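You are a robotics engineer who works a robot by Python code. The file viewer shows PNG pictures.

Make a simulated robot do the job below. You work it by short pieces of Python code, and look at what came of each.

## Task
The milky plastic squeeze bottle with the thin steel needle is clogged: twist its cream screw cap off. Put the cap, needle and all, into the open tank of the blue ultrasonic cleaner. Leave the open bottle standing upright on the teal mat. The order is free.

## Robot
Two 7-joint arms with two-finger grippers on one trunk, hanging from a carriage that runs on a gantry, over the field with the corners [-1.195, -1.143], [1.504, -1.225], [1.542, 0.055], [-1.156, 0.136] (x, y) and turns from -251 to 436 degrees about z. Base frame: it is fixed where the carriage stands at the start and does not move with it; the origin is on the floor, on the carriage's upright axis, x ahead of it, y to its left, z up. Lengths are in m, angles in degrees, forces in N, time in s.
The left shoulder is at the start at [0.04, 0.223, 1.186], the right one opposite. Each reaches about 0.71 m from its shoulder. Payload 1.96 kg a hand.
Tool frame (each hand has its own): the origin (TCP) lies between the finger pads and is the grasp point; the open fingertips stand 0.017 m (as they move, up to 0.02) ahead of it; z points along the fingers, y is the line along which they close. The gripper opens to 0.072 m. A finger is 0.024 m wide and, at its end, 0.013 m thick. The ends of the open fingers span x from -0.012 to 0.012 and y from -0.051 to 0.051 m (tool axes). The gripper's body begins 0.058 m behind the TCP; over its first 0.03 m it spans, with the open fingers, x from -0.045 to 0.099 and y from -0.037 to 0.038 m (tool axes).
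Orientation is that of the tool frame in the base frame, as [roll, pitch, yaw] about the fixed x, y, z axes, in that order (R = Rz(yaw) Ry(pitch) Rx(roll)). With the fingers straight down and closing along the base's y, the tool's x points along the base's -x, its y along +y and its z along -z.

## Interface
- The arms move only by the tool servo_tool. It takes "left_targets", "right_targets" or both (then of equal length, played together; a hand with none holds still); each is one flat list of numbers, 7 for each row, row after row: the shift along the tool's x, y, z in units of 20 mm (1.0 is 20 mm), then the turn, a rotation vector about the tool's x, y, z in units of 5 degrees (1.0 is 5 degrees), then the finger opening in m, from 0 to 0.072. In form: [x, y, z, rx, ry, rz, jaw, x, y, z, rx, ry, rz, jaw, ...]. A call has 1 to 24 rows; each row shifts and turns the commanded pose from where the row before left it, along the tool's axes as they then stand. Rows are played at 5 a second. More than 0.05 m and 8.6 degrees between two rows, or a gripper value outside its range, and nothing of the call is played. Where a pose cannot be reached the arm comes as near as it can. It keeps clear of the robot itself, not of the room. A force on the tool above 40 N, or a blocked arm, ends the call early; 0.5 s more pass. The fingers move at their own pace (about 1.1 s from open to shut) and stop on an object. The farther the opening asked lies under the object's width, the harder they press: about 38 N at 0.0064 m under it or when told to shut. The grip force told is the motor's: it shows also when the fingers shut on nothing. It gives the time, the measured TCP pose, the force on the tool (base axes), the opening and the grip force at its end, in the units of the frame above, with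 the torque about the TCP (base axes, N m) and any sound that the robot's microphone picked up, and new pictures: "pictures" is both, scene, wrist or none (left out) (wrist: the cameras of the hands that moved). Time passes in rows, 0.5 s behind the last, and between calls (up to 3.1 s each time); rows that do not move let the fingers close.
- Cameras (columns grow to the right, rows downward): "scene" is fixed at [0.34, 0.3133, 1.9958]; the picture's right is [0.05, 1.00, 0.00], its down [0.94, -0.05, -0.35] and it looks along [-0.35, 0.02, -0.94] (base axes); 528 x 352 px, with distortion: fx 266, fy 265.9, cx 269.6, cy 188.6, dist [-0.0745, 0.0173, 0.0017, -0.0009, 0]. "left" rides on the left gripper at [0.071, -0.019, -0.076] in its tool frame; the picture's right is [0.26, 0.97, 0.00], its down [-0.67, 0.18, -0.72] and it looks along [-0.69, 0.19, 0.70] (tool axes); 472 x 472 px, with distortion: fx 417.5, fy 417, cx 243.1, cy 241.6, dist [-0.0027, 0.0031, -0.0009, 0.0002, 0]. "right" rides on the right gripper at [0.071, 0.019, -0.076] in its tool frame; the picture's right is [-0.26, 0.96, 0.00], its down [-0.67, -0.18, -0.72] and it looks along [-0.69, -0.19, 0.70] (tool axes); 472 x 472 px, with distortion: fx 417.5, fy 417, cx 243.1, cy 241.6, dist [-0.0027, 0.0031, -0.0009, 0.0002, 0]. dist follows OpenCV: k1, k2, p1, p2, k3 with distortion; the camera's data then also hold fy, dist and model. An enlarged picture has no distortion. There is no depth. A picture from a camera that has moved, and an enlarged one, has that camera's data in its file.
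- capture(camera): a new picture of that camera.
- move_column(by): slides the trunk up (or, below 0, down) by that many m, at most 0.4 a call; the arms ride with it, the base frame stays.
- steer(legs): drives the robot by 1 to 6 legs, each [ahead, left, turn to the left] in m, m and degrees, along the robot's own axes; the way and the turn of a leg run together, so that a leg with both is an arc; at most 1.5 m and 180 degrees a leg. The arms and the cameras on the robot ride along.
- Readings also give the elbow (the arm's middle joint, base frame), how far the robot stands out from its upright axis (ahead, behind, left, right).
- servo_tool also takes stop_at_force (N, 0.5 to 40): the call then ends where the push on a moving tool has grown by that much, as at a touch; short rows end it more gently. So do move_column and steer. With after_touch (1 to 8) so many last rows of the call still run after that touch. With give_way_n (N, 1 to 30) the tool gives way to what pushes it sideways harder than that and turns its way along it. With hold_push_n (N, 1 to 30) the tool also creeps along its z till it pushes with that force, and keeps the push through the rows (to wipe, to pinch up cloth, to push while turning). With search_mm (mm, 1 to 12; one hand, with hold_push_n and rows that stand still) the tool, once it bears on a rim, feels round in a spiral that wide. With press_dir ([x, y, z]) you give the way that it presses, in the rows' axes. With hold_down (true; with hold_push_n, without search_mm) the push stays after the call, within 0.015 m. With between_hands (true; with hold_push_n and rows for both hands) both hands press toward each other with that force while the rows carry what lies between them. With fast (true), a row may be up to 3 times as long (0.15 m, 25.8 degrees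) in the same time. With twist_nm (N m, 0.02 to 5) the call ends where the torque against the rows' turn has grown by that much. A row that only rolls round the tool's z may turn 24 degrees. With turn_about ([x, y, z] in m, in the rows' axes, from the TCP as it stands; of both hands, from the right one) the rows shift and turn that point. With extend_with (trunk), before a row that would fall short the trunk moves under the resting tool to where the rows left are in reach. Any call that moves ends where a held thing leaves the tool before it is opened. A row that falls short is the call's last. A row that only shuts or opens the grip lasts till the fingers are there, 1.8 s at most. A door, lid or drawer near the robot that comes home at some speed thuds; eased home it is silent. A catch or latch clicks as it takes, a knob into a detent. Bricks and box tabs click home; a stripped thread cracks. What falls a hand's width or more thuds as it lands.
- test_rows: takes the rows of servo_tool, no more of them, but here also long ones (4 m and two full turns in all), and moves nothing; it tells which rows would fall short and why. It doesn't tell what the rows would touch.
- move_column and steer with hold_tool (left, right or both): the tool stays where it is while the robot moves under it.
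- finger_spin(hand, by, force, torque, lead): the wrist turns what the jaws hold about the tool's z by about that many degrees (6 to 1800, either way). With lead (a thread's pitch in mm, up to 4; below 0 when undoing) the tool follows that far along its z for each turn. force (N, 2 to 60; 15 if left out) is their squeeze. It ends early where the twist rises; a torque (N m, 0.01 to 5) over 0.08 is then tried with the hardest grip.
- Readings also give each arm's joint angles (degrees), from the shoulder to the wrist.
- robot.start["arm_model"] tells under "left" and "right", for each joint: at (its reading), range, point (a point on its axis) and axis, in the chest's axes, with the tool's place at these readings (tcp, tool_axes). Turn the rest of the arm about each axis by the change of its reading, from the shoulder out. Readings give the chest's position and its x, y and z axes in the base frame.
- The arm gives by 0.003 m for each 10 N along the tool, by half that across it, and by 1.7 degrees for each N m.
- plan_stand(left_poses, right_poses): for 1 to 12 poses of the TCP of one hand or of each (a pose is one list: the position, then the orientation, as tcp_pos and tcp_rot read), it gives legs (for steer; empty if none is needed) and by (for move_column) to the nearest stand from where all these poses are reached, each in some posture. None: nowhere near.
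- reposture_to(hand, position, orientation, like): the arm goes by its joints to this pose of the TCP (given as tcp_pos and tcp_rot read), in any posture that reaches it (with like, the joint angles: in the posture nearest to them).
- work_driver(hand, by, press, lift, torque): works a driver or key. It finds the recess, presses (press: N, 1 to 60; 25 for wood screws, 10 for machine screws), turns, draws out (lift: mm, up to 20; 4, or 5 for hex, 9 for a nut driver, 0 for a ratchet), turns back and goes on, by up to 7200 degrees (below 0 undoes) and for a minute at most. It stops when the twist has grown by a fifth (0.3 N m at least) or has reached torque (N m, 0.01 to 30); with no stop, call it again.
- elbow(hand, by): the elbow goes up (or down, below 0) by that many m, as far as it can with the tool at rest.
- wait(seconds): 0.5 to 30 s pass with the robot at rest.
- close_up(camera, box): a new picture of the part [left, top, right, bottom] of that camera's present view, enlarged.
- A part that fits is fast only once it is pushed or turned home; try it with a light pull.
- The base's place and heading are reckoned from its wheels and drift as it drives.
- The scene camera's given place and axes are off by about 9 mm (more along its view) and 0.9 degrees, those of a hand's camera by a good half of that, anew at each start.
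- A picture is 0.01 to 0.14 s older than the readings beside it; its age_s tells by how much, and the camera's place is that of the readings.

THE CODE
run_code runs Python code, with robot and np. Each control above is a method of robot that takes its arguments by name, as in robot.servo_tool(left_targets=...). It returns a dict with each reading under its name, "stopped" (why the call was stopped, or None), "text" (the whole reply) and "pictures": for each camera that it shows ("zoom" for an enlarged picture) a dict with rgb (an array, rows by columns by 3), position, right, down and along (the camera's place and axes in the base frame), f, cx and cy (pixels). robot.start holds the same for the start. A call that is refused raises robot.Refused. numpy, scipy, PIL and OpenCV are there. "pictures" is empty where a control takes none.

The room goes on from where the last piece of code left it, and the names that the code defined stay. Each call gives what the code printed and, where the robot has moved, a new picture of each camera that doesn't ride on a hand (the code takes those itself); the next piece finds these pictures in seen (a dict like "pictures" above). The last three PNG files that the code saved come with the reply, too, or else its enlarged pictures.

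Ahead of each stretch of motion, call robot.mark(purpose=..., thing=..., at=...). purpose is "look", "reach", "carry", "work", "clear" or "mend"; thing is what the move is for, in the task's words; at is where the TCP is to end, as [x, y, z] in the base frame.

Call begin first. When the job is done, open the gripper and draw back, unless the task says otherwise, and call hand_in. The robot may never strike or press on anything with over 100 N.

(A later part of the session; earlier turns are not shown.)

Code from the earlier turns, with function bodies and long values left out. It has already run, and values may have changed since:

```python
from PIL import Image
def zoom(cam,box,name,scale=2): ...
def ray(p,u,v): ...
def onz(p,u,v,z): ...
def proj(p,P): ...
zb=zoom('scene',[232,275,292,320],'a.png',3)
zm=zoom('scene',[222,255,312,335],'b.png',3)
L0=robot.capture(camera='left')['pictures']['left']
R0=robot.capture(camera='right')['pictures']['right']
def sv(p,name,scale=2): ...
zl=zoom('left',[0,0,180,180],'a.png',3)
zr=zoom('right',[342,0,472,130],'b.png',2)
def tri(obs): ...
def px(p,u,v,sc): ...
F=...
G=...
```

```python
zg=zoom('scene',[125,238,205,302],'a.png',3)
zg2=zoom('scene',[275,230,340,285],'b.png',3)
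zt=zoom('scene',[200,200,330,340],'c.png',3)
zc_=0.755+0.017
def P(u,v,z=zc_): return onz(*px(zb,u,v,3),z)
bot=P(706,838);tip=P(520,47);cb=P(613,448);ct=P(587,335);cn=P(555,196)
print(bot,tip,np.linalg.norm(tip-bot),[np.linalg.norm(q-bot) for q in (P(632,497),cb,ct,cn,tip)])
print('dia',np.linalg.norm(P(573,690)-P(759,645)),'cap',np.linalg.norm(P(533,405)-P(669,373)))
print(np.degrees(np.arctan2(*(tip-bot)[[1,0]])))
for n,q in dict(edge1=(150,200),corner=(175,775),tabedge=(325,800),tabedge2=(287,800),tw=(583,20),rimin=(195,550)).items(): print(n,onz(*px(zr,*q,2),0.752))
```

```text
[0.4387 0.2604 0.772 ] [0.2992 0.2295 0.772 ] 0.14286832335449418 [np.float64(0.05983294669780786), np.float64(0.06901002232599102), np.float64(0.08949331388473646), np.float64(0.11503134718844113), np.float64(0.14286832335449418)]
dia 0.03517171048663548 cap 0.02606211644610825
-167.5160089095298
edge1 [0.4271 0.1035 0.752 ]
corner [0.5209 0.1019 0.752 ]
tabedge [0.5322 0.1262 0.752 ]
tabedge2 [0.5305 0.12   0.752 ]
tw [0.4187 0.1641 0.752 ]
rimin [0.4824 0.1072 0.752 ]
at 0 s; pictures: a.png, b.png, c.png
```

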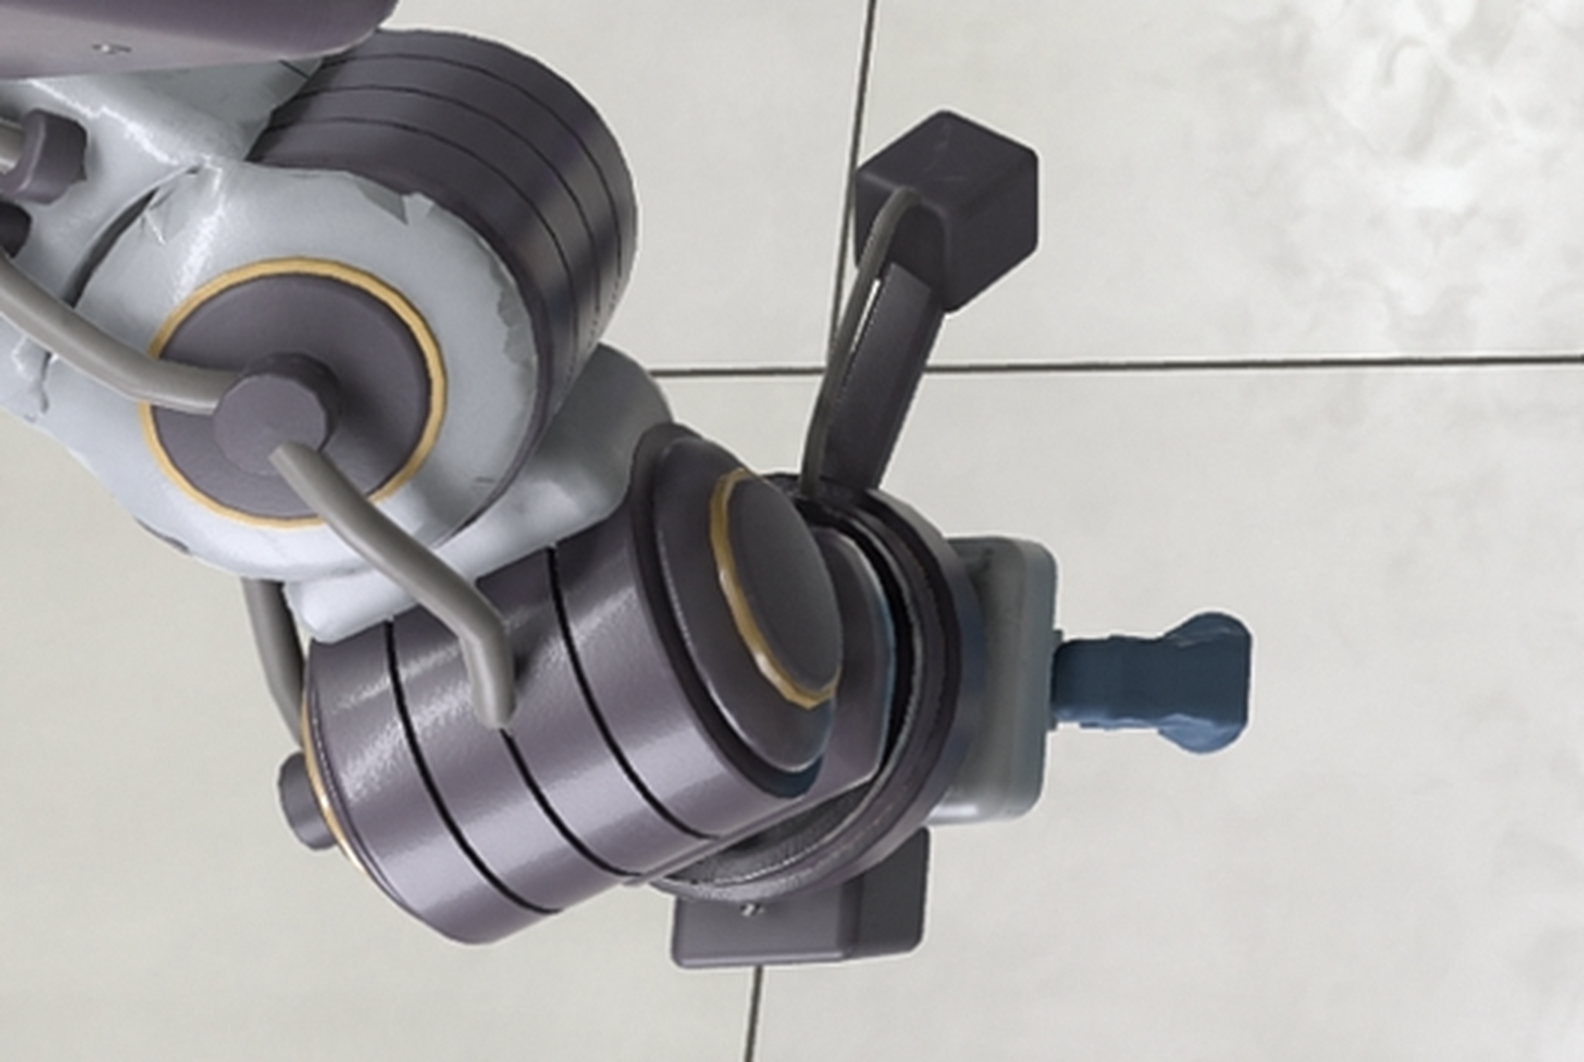

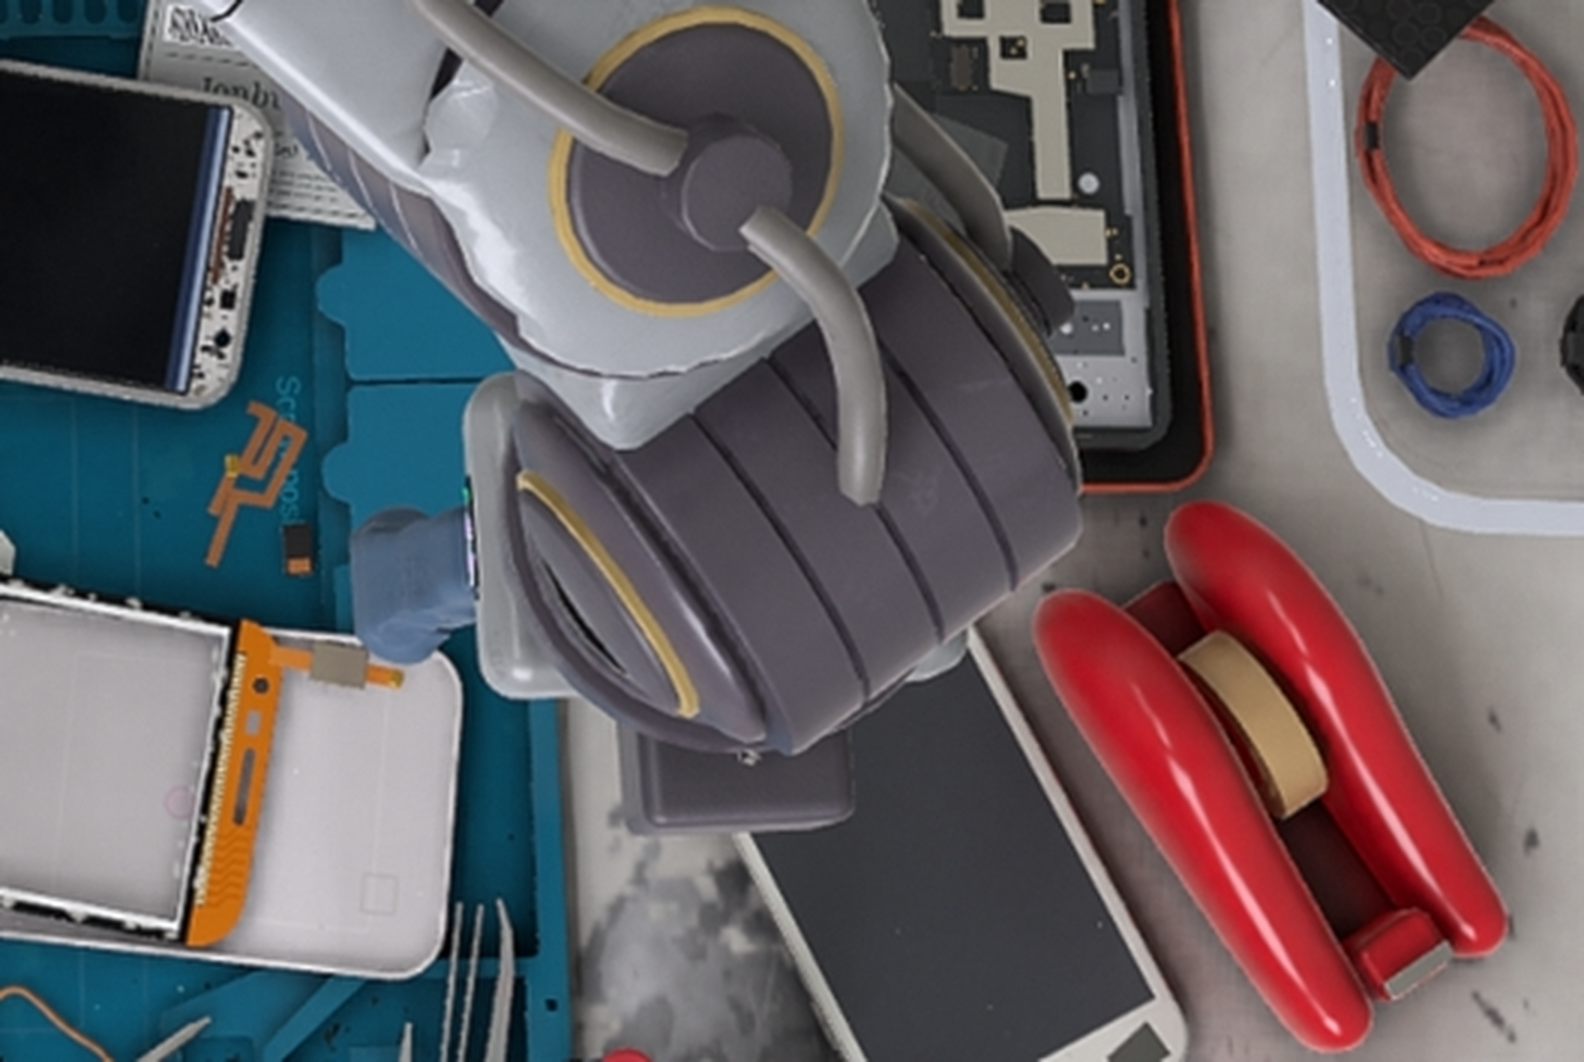

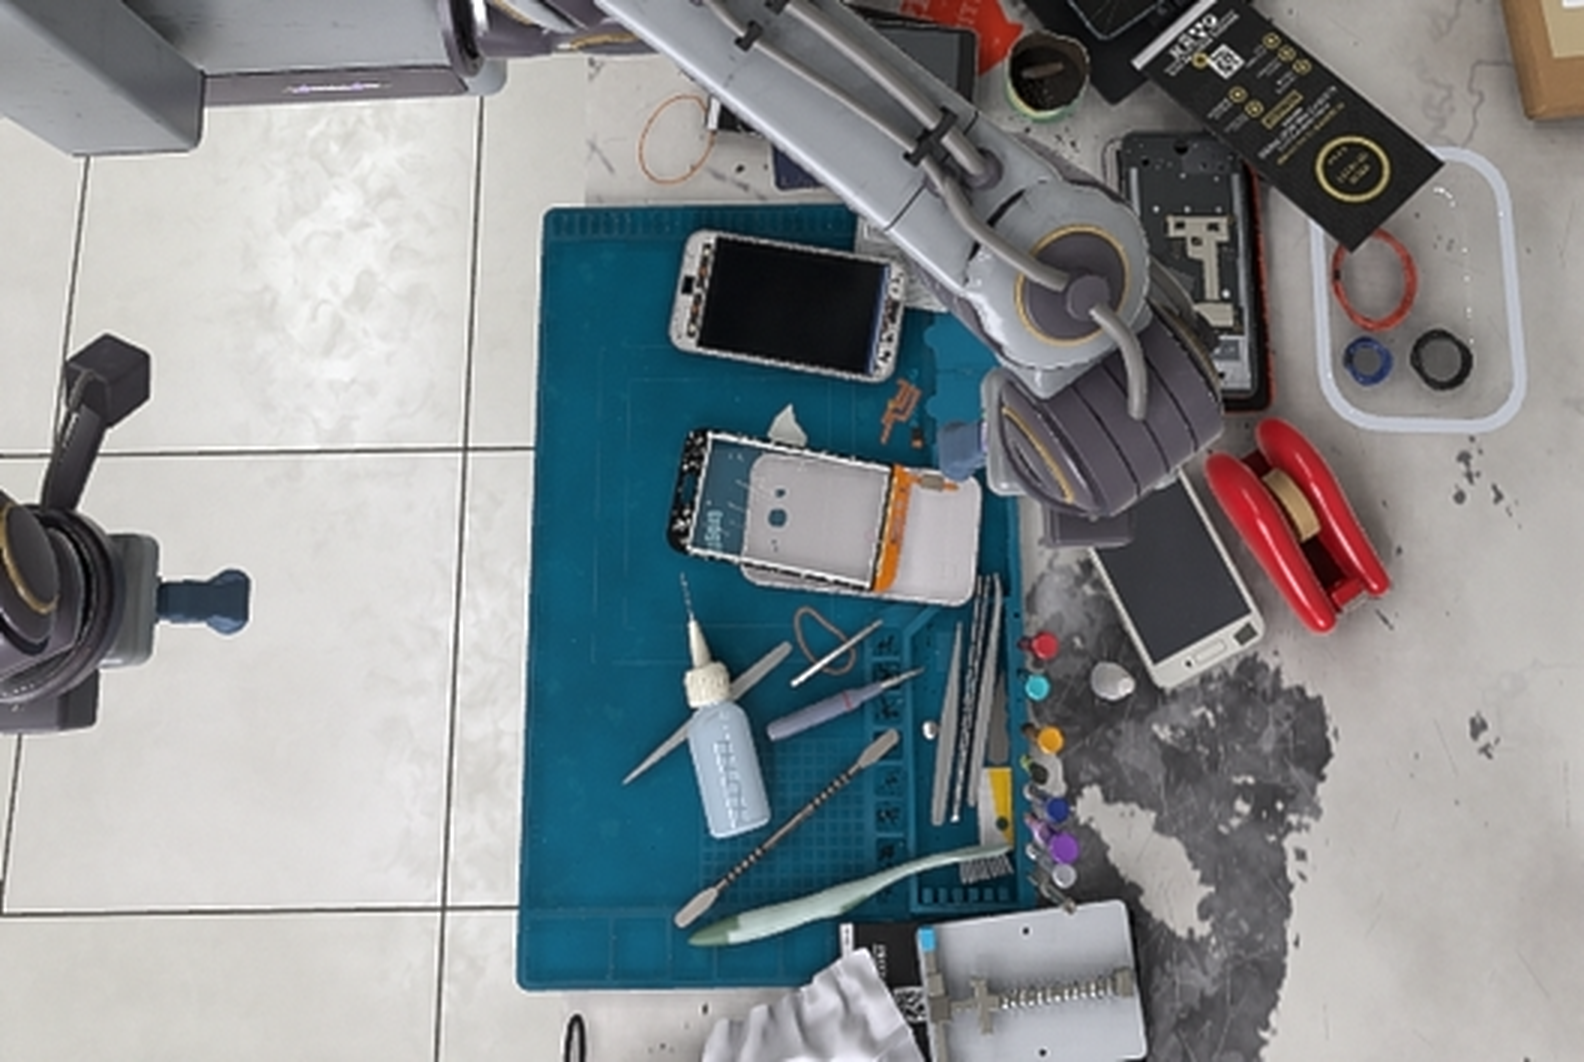

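```python
from scipy.spatial.transform import Rotation as Rot, Slerp
from scipy.optimize import least_squares
AM=robot.start['arm_model']
def fk(h,q):
    m=AM[h];R=np.eye(3);t=np.zeros(3);pts=[]
    for i in range(7):
        a=np.array(m['axis'][i]);a=a/np.linalg.norm(a);p=np.array(m['point'][i])
        pts.append(R@p+t)
        Ri=Rot.from_rotvec(a*np.radians(q[i]-m['at'][i])).as_matrix()
        t=t+R@(p-Ri@p);R=R@Ri
    return R@np.array(m['tcp'])+t,R@np.array(m['tool_axes']).T,np.array(pts)
def Rz(a): return Rot.from_euler('z',a,degrees=True).as_matrix()
def E(r): return Rot.from_euler('xyz',r,degrees=True).as_matrix()
def toE(R): return Rot.from_matrix(R).as_euler('xyz',degrees=True)
def ik(h,p,R,st,q0=None):
    C=Rz(st[2]);c=np.array([st[0],st[1],st[3]])
    pl=C.T@(np.array(p)-c);Rl=C.T@R
    rg=np.array(AM[h]['range']);mid=rg.mean(1);hw=(rg[:,1]-rg[:,0])/2
    q0=np.clip(np.array(AM[h]['at'] if q0 is None else q0,float),rg[:,0]+.5,rg[:,1]-.5)
    def f(q):
        a,B,_=fk(h,q)
        return np.r_[(a-pl)*100,Rot.from_matrix(B@Rl.T).as_rotvec()*20,0.05*((q-mid)/hw)**3,0.0003*(q-q0)]
    r=least_squares(f,q0,bounds=(rg[:,0],rg[:,1]),max_nfev=60)
    a,B,pts=fk(h,r.x)
    return r.x,np.linalg.norm(r.fun[:6]),pts@C.T+c
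def down(xaz): # fingers down, tool x toward azimuth xaz
    x=np.array([np.cos(np.radians(xaz)),np.sin(np.radians(xaz)),0]);z=np.array([0,0,-1.]);return np.c_[x,np.cross(z,x),z]
def side(az,tilt=0):
    a=np.radians(az);t=np.radians(tilt);hz=np.array([np.cos(a),np.sin(a),0]);up=np.array([0,0,1.])
    z=hz*np.cos(t)-up*np.sin(t);x=up*np.cos(t)+hz*np.sin(t);return np.c_[x,np.cross(z,x),z]
def Ry(a): return Rot.from_euler('y',a,degrees=True).as_matrix()
tilt=8
Rg=down(192.5)@Ry(-tilt)
print(Rg, Rg.T@np.array([np.cos(np.radians(192.5)),np.sin(np.radians(192.5)),0]), side(90,tilt).T@[0,0,1])
pg=np.array([0.41,0.225,0.769]);ph=np.array([0.33,0.165,0.79])
np.set_printoptions(precision=3,suppress=True,linewidth=160)
for st,az in [((0.33,-0.2,90,1.1),110),((0.33,-0.2,90,1.186),110),((0.2,-0.15,60,1.1),100),((0.2,-0.15,60,1.186),100),((0.15,-0.1,45,1.1),90),((0.15,-0.1,45,1.0),90),((0.25,-0.2,70,1.0),100)]:
    print(st)
    q,e,pts=ik('right',pg,Rg,st);print(' g',q.round(),round(e,3),pts[3])
    q,e,pts=ik('right',ph,side(az,tilt),st,q);print(' h',q.round(),round(e,3),pts[3])
    q,e,pts=ik('left',ph+[0,0,.05],down(170),st);print(' L',q.round(),round(e,3),pts[3])
    q,e,pts=ik('left',ph+[0,0,.16],down(170),st);print(' L',q.round(),round(e,3),pts[3])
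print(robot.plan_stand(right_poses=[list(pg)+list(toE(Rg)),list(ph)+list(toE(side(100,tilt)))],left_poses=[list(ph+[0,0,.05])+list(toE(down(170)))])['text'])
```

```text
[[-0.9668 -0.2164  0.1359]
 [-0.2143  0.9763  0.0301]
 [-0.1392  0.     -0.9903]] [ 0.9903  0.     -0.1392] [ 0.9903 -0.     -0.1392]
(0.33, -0.2, 90, 1.1)
 g [100.  -6.  42.  73.  53. -20.  68.] 0.0 [0.507 0.097 1.126]
 h [ 22.  20.  86.  99. -67.  23.  19.] 0.002 [ 0.615 -0.066  0.863]
 L [120. -12.  44.  92.  36. -27. -85.] 0.0 [0.179 0.068 1.207]
 L [139.  -9.  46.  96.  32. -44. -82.] 0.0 [0.169 0.021 1.279]
(0.33, -0.2, 90, 1.186)
 g [ 83. -10.  38.  54.  50. -17.  62.] 0.001 [0.488 0.089 1.135]
 h [ 24.  12.  75.  70. -69.  19.  42.] 0.0 [ 0.579 -0.062  0.944]
 L [103. -14.  40.  82.  38. -19. -90.] 0.0 [0.189 0.087 1.221]
 L [124. -11.  44.  94.  35. -31. -84.] 0.0 [0.177 0.059 1.312]
(0.2, -0.15, 60, 1.1)
 g [ 95. -20.  44.  56.  56. -23.  40.] 0.0 [0.438 0.034 1.102]
 h [ 29.  25.  80. 103. -49.  19.  29.] 0.0 [ 0.545 -0.168  0.881]
 L [124.  -4.  42. 107.  34. -20. -53.] 0.0 [0.173 0.172 1.228]
 L [145.  -2.  44. 110.  29. -38. -50.] 0.0 [0.133 0.127 1.301]
(0.2, -0.15, 60, 1.186)
 g [ 74. -23.  46.  32.  57. -14.  24.] 0.779 [0.418 0.022 1.104]
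 h [ 16. -14.  51.   2. -71.   2.  88.] 4.675 [ 0.366 -0.139  0.943]
 L [107.  -7.  38.  97.  35. -11. -58.] 0.0 [0.195 0.19  1.24 ]
 L [129.  -4.  42. 109.  32. -24. -52.] 0.0 [0.166 0.163 1.333]
(0.15, -0.1, 45, 1.1)
 g [ 80. -23.  76.  36.  77.   5.   2.] 0.015 [0.405 0.019 1.055]
 h [ 12.  25. 101. 106. -31.  12.  18.] 0.0 [ 0.436 -0.248  0.858]
 L [126.  -2.  42. 115.  33. -16. -36.] 0.0 [0.197 0.224 1.236]
 L [148.   1.  44. 118.  27. -35. -33.] 0.0 [0.139 0.186 1.311]
(0.15, -0.1, 45, 1.0)
 g [114. -23.  50.  66.  56. -32.  34.] 0.0 [0.407 0.011 1.078]
 h [ 39.  27.  79. 125. -49.  35.  21.] 0.0 [ 0.508 -0.19   0.806]
 L [146.   1.  44. 118.  29. -33. -34.] 0.001 [0.145 0.191 1.205]
 L [155.   9.  55. 110.  46. -53. -43.] 0.0 [0.095 0.188 1.229]
(0.25, -0.2, 70, 1.0)
 g [113. -20.  40.  60.  53. -41.  51.] 0.0 [0.45  0.012 1.072]
 h [ 46.  17.  74. 114. -69.  44.  19.] 0.003 [ 0.584 -0.088  0.816]
 L [141.  -4.  38. 103.  26. -40. -64.] 0.001 [0.15  0.069 1.188]
 L [158.  -5.  34.  97.  17. -60. -61.] 0.0 [0.131 0.013 1.23 ]
legs: [[0.0711, 0.0961, 0.0], [0.0, 0.0, 30.0]]
by: 0.0
at 0 s; pictures: scene
```

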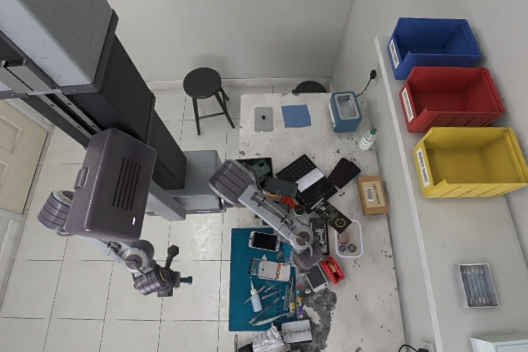

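```python
def marg(h,q):
    rg=np.array(AM[h]['range']);return float(np.min(np.minimum(q-rg[:,0],rg[:,1]-q)))
out=[]
for hd in (45,60,75):
  for cx in (0.15,0.22,0.29):
    for cy in (-0.16,-0.1,-0.04):
      for cz in (1.1,1.186):
        st=(cx,cy,hd,cz)
        q1,e1,_=ik('right',pg,Rg,st);q2,e2,pt=ik('right',ph,side(90,tilt),st,[25,20,80,95,-50,20,25])
        q3,e3,_=ik('left',ph+[0,0,.05],down(170),st);q4,e4,_=ik('right',pg+[0,0,.12],Rg,st)
        if max(e1,e2,e3,e4)<0.05: out.append((min(marg('right',q1),marg('right',q2),marg('left',q3),marg('right',q4)),st,q1.round(),q2.round(),q3.round()))
out.sort(key=lambda t:-t[0])
for o in out[:14]: print(round(o[0]),*o[1:])
```

```text
14 (0.29, -0.1, 75, 1.1) [102.  -9.  50.  91.  56.  -9.  71.] [-13.   8. 104. 103. -62.  -0.  -7.] [124.  -5.  51. 120.  38. -12. -56.]
14 (0.22, -0.04, 60, 1.1) [103.  -8.  51.  99.  55.  -3.  61.] [ -6.  27.  93. 115. -57.   3.  -0.] [122.  -9.  59. 122.  44. -10. -34.]
14 (0.29, -0.04, 75, 1.1) [104.  -7.  52. 108.  56.  -1.  83.] [-23.  12. 102. 107. -62.  -9. -10.] [122.  -9.  61. 127.  45.  -7. -44.]
13 (0.29, -0.1, 75, 1.186) [ 83. -10.  49.  74.  57.   0.  61.] [-10.   3. 104.  76. -62.  -9.  13.] [105.  -8.  46. 110.  42.  -0. -63.]
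11 (0.22, -0.04, 60, 1.186) [85. -9. 48. 83. 55.  6. 51.] [ -5.  21.  94.  89. -57.  -7.  16.] [102. -12.  52. 112.  48.   3. -42.]
11 (0.29, -0.04, 75, 1.186) [85. -7. 48. 92. 57.  9. 72.] [-20.   6. 106.  81. -63. -17.  10.] [101. -12.  53. 117.  50.   7. -52.]
10 (0.15, -0.1, 60, 1.1) [102.  -6.  44.  80.  50. -14.  45.] [ 13.  33.  91. 112. -54.  14.  17.] [119. -13.  52.  98.  42. -22. -49.]
9 (0.22, -0.1, 60, 1.1) [ 99. -14.  51.  78.  57. -12.  50.] [  4.  20.  93. 107. -56.  11.   5.] [125.  -5.  48. 118.  36. -14. -45.]
9 (0.15, -0.04, 45, 1.1) [101. -14.  50.  81.  54. -10.  39.] [ 23.  34.  76. 114. -51.  12.  21.] [123.  -7.  52. 117.  39. -14. -27.]
9 (0.29, -0.16, 75, 1.1) [ 98. -14.  47.  69.  57. -18.  59.] [ -1.   4. 104.  95. -61.   9.  -1.] [125.  -4.  43. 110.  33. -18. -66.]
9 (0.22, -0.16, 75, 1.1) [102.  -4.  42.  78.  51. -16.  56.] [  3.  19. 104. 105. -60.  13.   6.] [120. -14.  48.  93.  38. -26. -66.]
8 (0.22, -0.1, 75, 1.1) [106.   1.  43.  98.  50.  -7.  66.] [ -9.  23. 105. 113. -62.   4.  -0.] [119. -15.  57. 103.  45. -19. -58.]
8 (0.15, -0.1, 60, 1.186) [86. -9. 40. 64. 47. -9. 38.] [ 11.  25.  91.  86. -54.   1.  30.] [101. -15.  48.  88.  45. -12. -56.]
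8 (0.15, -0.04, 45, 1.186) [ 81. -15.  50.  63.  55.  -1.  26.] [ 15.  27.  82.  89. -48.  -3.  30.] [104.  -9.  47. 107.  44.  -2. -34.]
at 0 s; pictures: none, as the robot has not moved
```

```python
ST=dict(robot.start)
def upd(r):
    for k,v in r.items():
        if k not in('pictures',): ST[k]=v
    return r
def leg_to(x,y,hd):
    x0,y0,h0=ST['robot x, y, heading'];d=(Rz(h0).T@np.array([x-x0,y-y0,0]))[:2];th=np.radians(hd-h0)
    V=np.eye(2) if abs(th)<1e-4 else np.array([[np.sin(th),-(1-np.cos(th))],[1-np.cos(th),np.sin(th)]])/th
    a=np.linalg.solve(V,d);return [float(a[0]),float(a[1]),float(hd-h0)]
lg=leg_to(0.28,-0.12,75);print(lg)
robot.mark(purpose='reach',thing='squeeze bottle',at=[0.36,0.18,1.152])
r=upd(robot.steer(legs=[lg]));print(r['text'])
L1=robot.capture(camera='left')['pictures']['left']
R1=robot.capture(camera='right')['pictures']['right']
sv(L1,'a.png');sv(R1,'b.png')
```

```text
[0.15941206667107058, -0.2870028649791378, 74.9]
clock: 3.7
left_tcp_pos: [-0.0419, 0.2439, 1.1344]
left_tcp_rot: [-179.9, 0.0, -104.5]
left_contact_force: [-0.5, 0.2, 0.3]
left_wrist_torque: [0.01, 0.0, 0.0]
left_grip_width: 0.0721
left_grip_force: 0.2
left_joint angles: [169.6, -4.8, -48.6, 121.2, -18.8, -53.9, -32.4]
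left_elbow: [0.0895, 0.0434, 1.4404]
right_tcp_pos: [0.3544, 0.1899, 1.1509]
right_tcp_rot: [180.0, 0.0, -104.6]
right_contact_force: [-0.5, 0.7, -0.6]
right_wrist_torque: [0.03, 0.01, 0.0]
right_grip_width: 0.0719
right_grip_force: 0.0
right_joint angles: [157.7, -2.6, 54.9, 100.3, 34.6, -59.7, 22.4]
right_elbow: [0.4996, -0.0122, 1.4189]
trunk travel left (down, up): [-0.509, 0.331]
robot x, y, heading: [0.2773, -0.1086, 75.6]
stands out: [0.357, 0.094, 0.451, 0.283]
chest position: [0.2788, -0.1116, 1.185]
chest axes: [[0.2528, 0.9675, -0.0002], [-0.9675, 0.2528, 0.0001], [0.0002, 0.0001, 1.0]]
cut short: leg 1
at 4 s; pictures: scene, a.png, b.png
```

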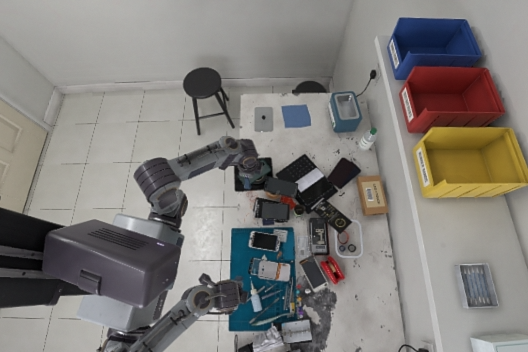

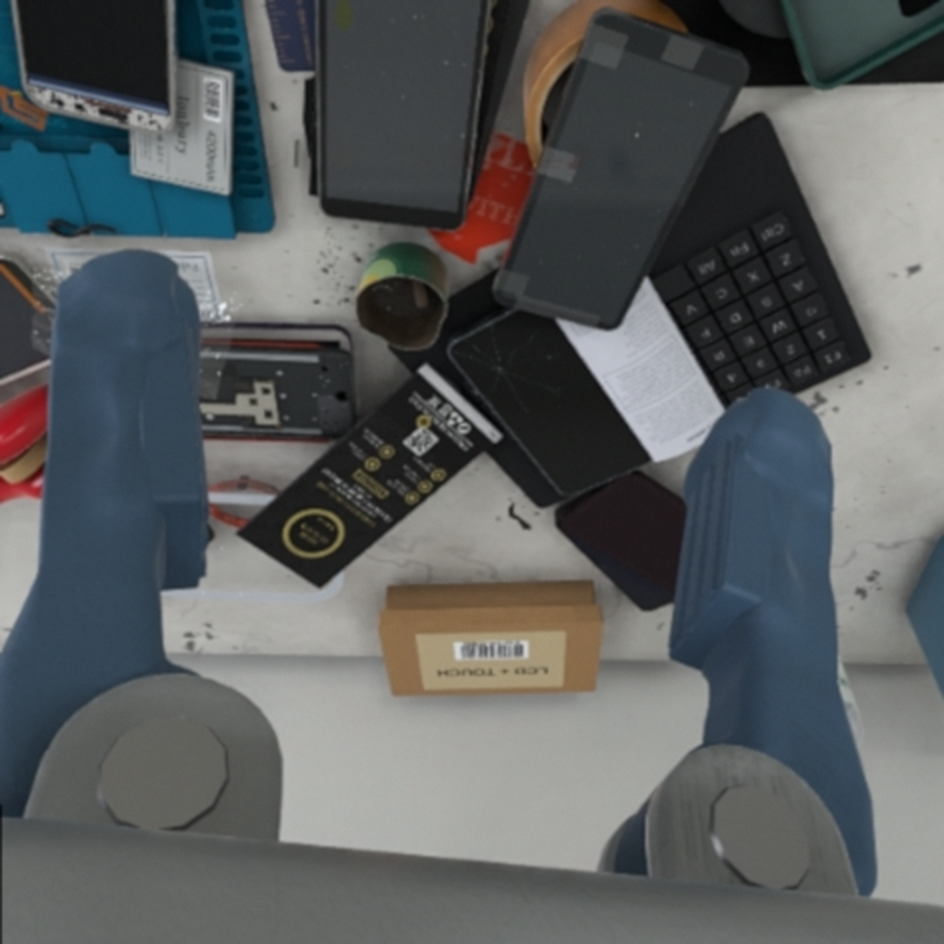

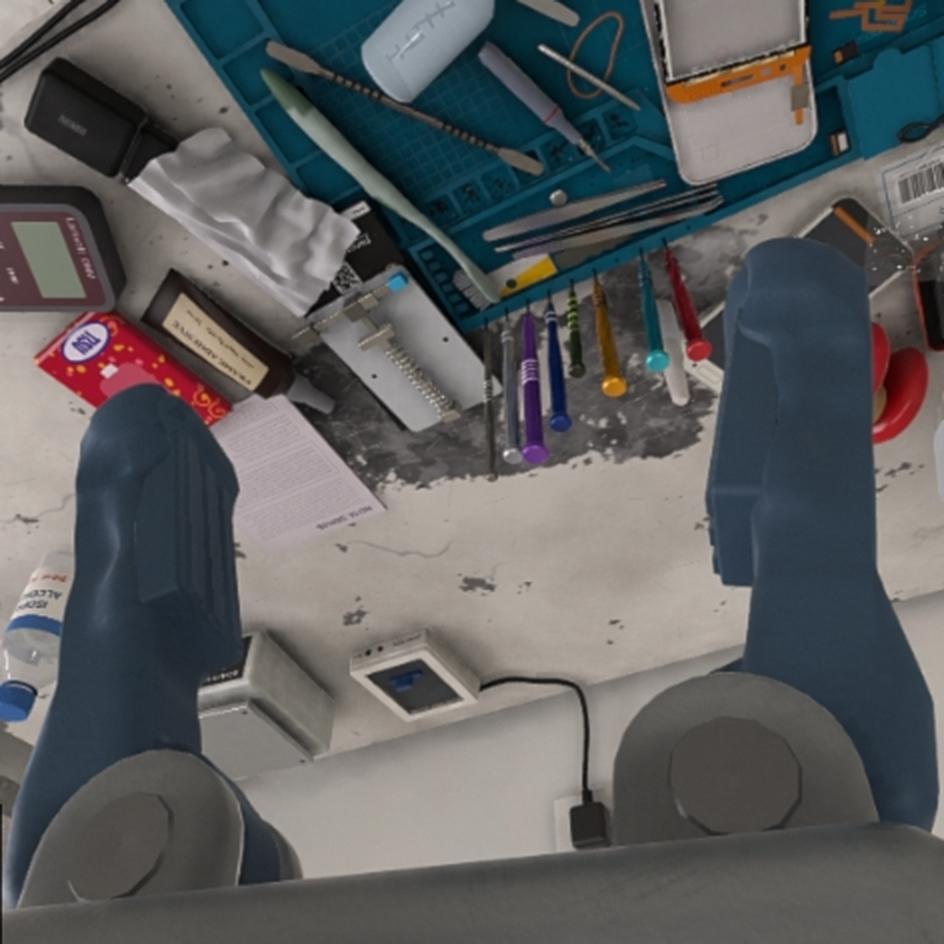

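```python
def pose(h): return np.array(ST[h+'_tcp_pos'],float),E(ST[h+'_tcp_rot'])
def tag(p,h):
    p['hand']=h;p['tp'],p['tR']=pose(h);return p
for p,h in((L0,'left'),(zl,'left'),(R0,'right'),(zr,'right')):
    p['hand']=h;p['tp']=np.array(robot.start[h+'_tcp_pos']);p['tR']=E(robot.start[h+'_tcp_rot'])
tag(L1,'left');tag(R1,'right')
np.set_printoptions(precision=4,suppress=True,linewidth=160)
for p in (L0,L1,R0,R1): print(p['tR'].T@(p['position']-p['tp']),p['tR'].T@p['right'],p['tR'].T@p['along'])
zr1=tag(zoom('right',[110,0,350,240],'a.png',3),'right')
fr1=tag(zoom('right',[0,180,170,350],'b.png',2),'right')
fr2=tag(zoom('right',[290,110,472,300],'c.png',2),'right')
```

```text
[ 0.0698 -0.0192 -0.0731] [0.2614 0.9653 0.0001] [-0.6903  0.1868  0.699 ]
[ 0.0719 -0.018  -0.0758] [ 0.2599  0.9657 -0.0025] [-0.6898  0.1875  0.6992]
[ 0.0711  0.0201 -0.0749] [-0.2616  0.9651  0.0001] [-0.691  -0.1874  0.6983]
[ 0.0712  0.0198 -0.0753] [-0.2622  0.9651 -0.0015] [-0.6906 -0.1866  0.6986]
at 4 s; pictures: a.png, b.png, c.png
```

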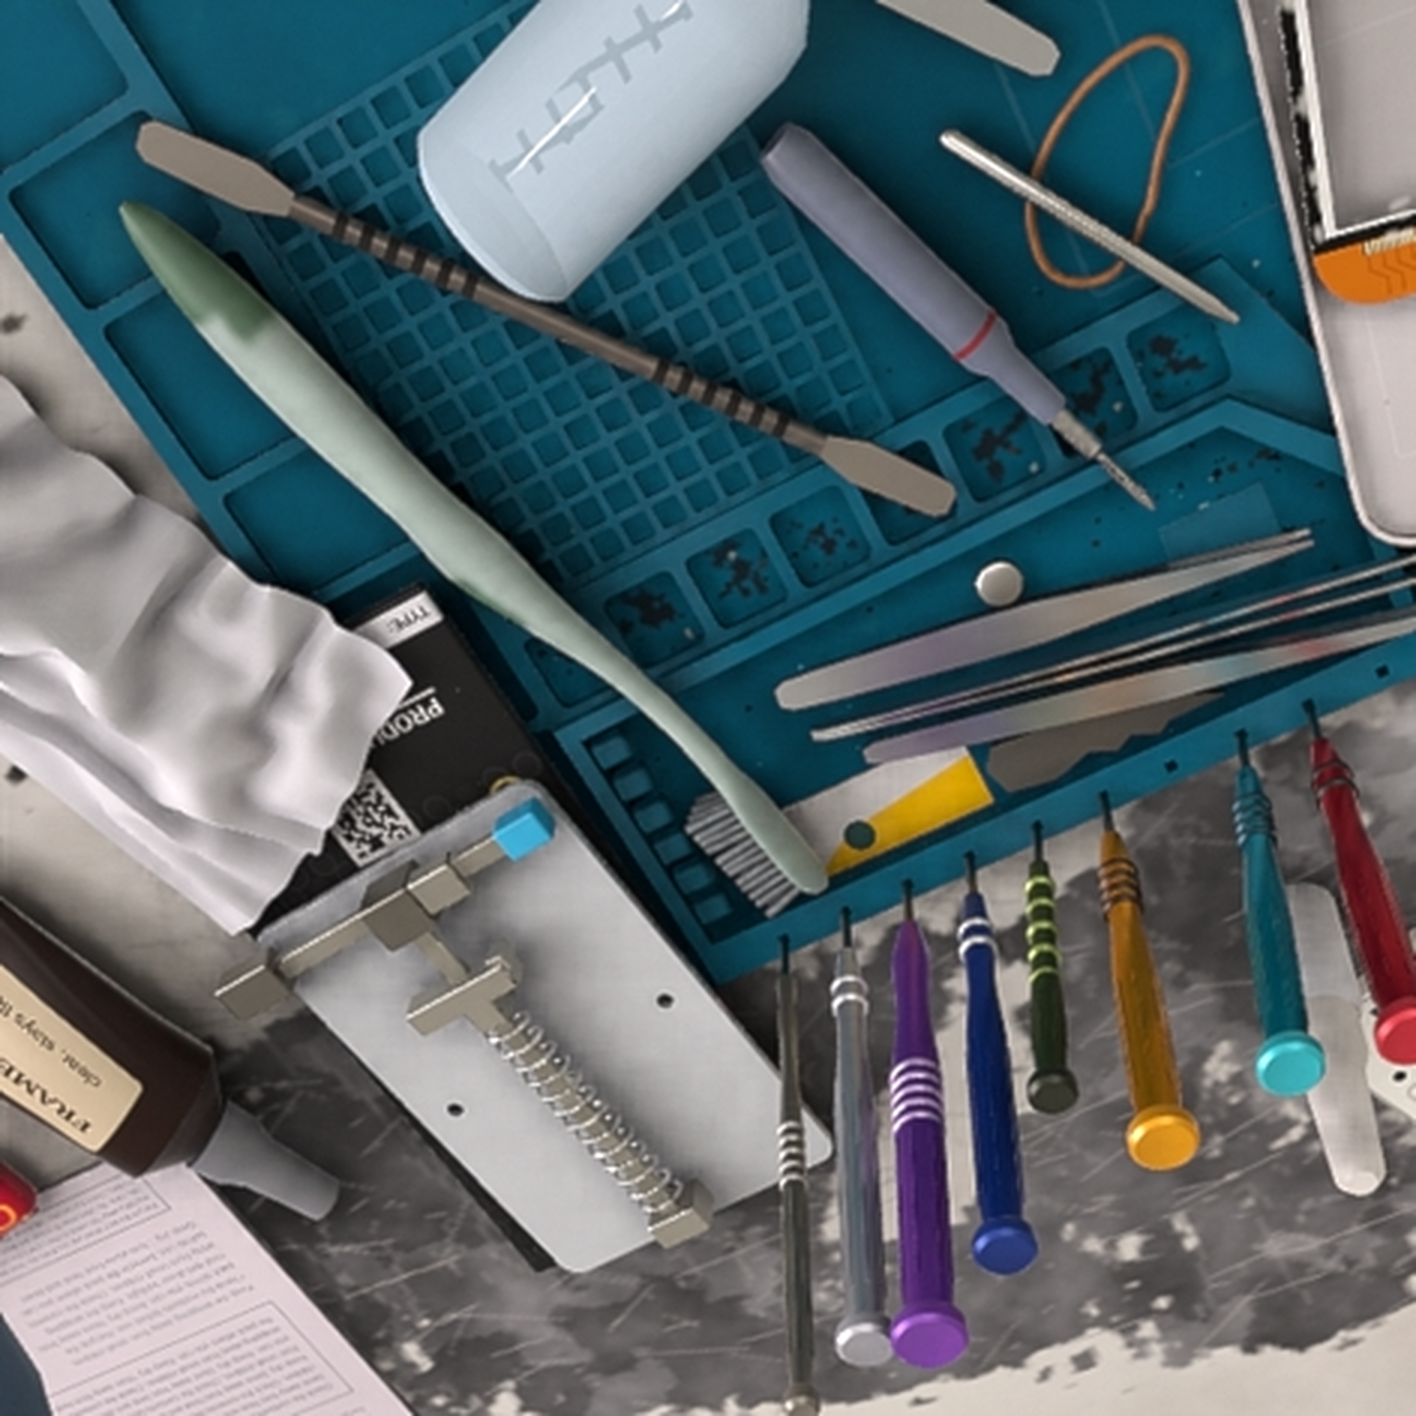

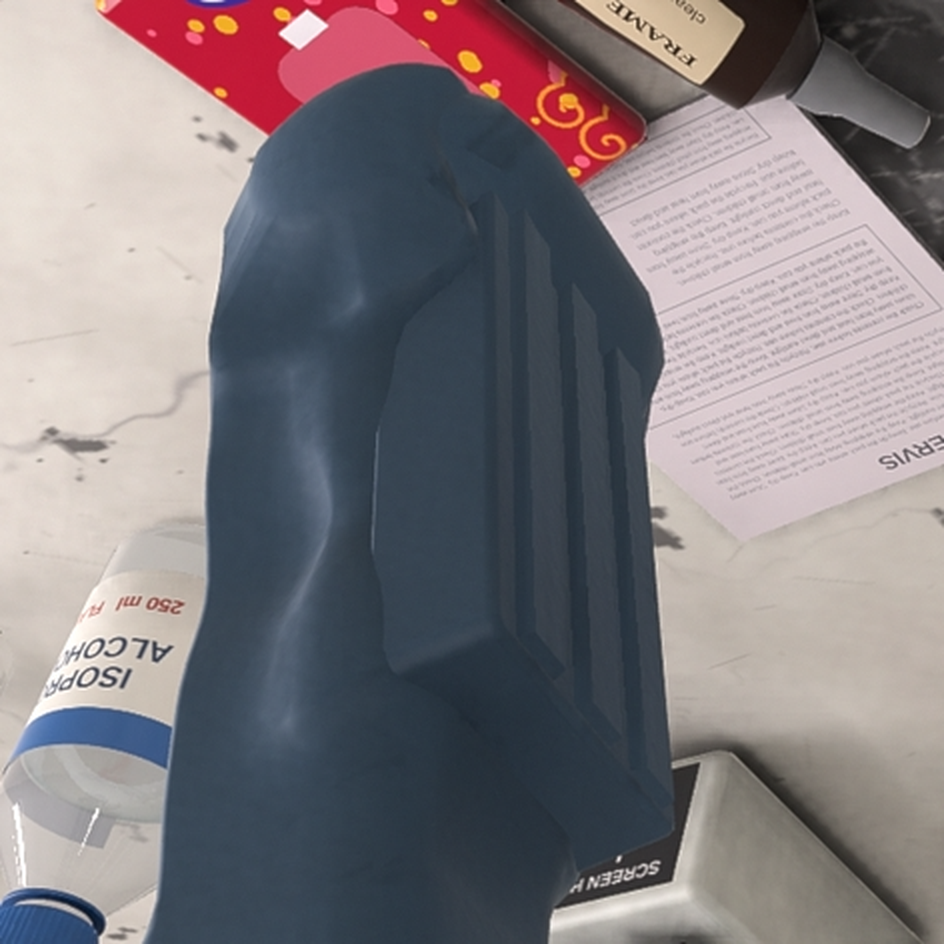

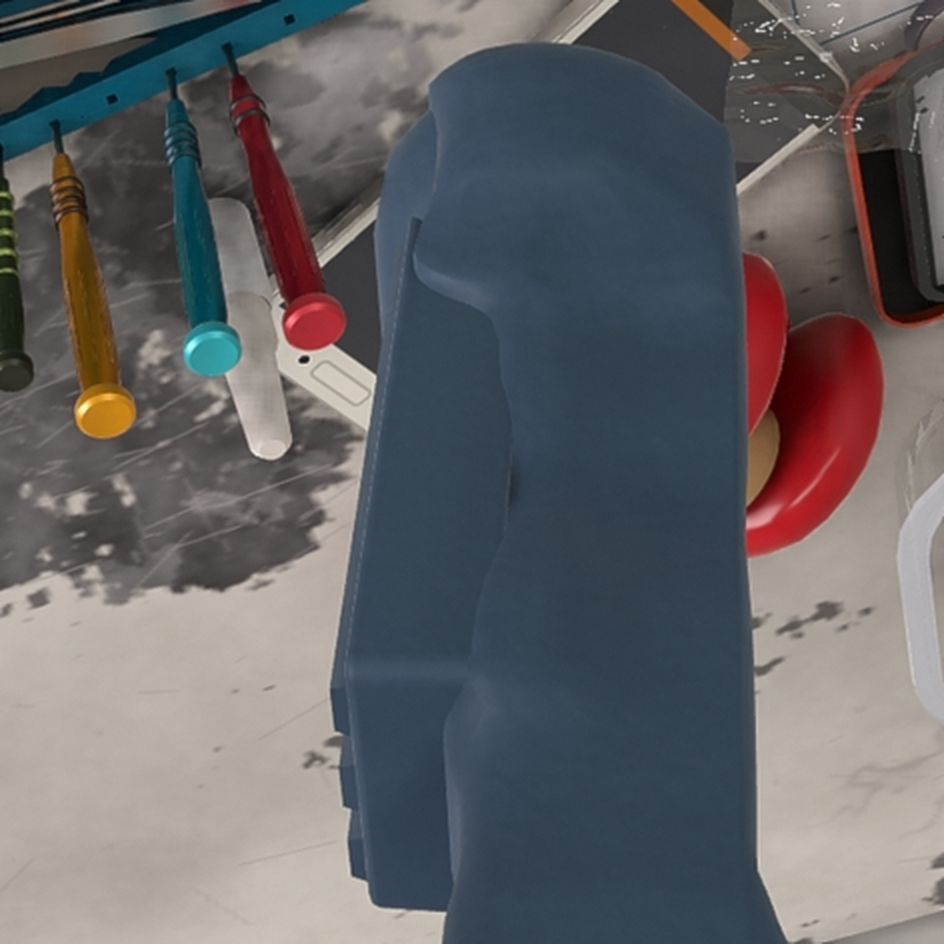

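```python
def tray(o):
    p=o[0];_,d=ray(*o);return p['tR'].T@d
def sym(o1,o2): # o1 at -y, o2 at +y ; returns (P-c)/halfgap in x,z and cy/halfgap
    d1,d2=tray(o1),tray(o2)
    d1=d1/np.linalg.norm(d1[[0,2]]);d2=d2/np.linalg.norm(d2[[0,2]])
    hy=(d2[1]-d1[1])/2
    return np.r_[(d1[0]+d2[0])/2/hy,(d1[2]+d2[2])/2/hy,-(d1[1]+d2[1])/2/hy,np.degrees(np.arctan2(d1[0],d1[2])-np.arctan2(d2[0],d2[2]))]
RP=[(px(fr1,497,622,2),px(fr2,349,665,2)),(px(fr1,670,833,2),px(fr2,372,903,2)),(px(fr1,494,194,2),px(fr2,411,219,2)),(px(R1,120,846,2),px(R1,735,775,2))]
for a,b in RP:
    v=sym(a,b);print(v,'per cy',v[:2]/v[2],1/v[2])
fl1=tag(zoom('left',[0,115,185,300],'a.png',2),'left')
fl2=tag(zoom('left',[290,180,460,350],'b.png',2),'left')
F['tb'].append(px(zr1,122,205,3));F['spud'].append(px(zr1,141,136,3))
for k,q in dict(sdtip=(1153,507),ball=(999,583),rod=(944,137),spud2=(951,500),mark1=(513,191),speck2=(749,706)).items(): G[k].append(px(zr1,*q,3))
for k,o in {**F,**G}.items(): print(k,tri([x for x in o if 'hand' in x[0]]))
print(tri([F['tb'][1],F['tb'][3]]))
```

```text
[-2.1463  1.9457  0.7933 -0.0273] per cy [-2.7054  2.4526] 1.2605142310453492
[-2.6752  1.9344  0.7999 -0.0341] per cy [-3.3444  2.4182] 1.2501138919051273
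[-1.6782  2.2682  0.6196  0.0359] per cy [-2.7085  3.6607] 1.613923968953998
[-2.4045  1.0726  0.9135  0.0187] per cy [-2.6323  1.1743] 1.0947240262997568
speck (array([0.4566, 0.1812, 0.7475]), [0.0012, 0.0012])
tb (array([0.5027, 0.2043, 0.7591]), [0.0015, 0.0039, 0.0046])
spud (array([0.4938, 0.1977, 0.755 ]), [0.0016, 0.004, 0.0047])
sdtip (array([0.3613, 0.3474, 0.769 ]), [0.0014, 0.0014])
ball (array([0.3946, 0.3489, 0.7641]), [0.0015, 0.0015])
rod (array([0.3667, 0.27  , 0.7648]), [0.001, 0.001])
spud2 (array([0.3954, 0.3291, 0.7641]), [0.0013, 0.0013])
mark0 (array([0.1027, 0.4489, 1.4065]), [0.0])
mark1 (array([0.4382, 0.2409, 0.762 ]), [0.0005, 0.0005])
speck2 (array([0.4525, 0.3491, 0.7608]), [0.0013, 0.0013])
(array([0.515 , 0.2121, 0.7317]), [0.0028, 0.0028])
at 4 s; pictures: a.png, b.png
```

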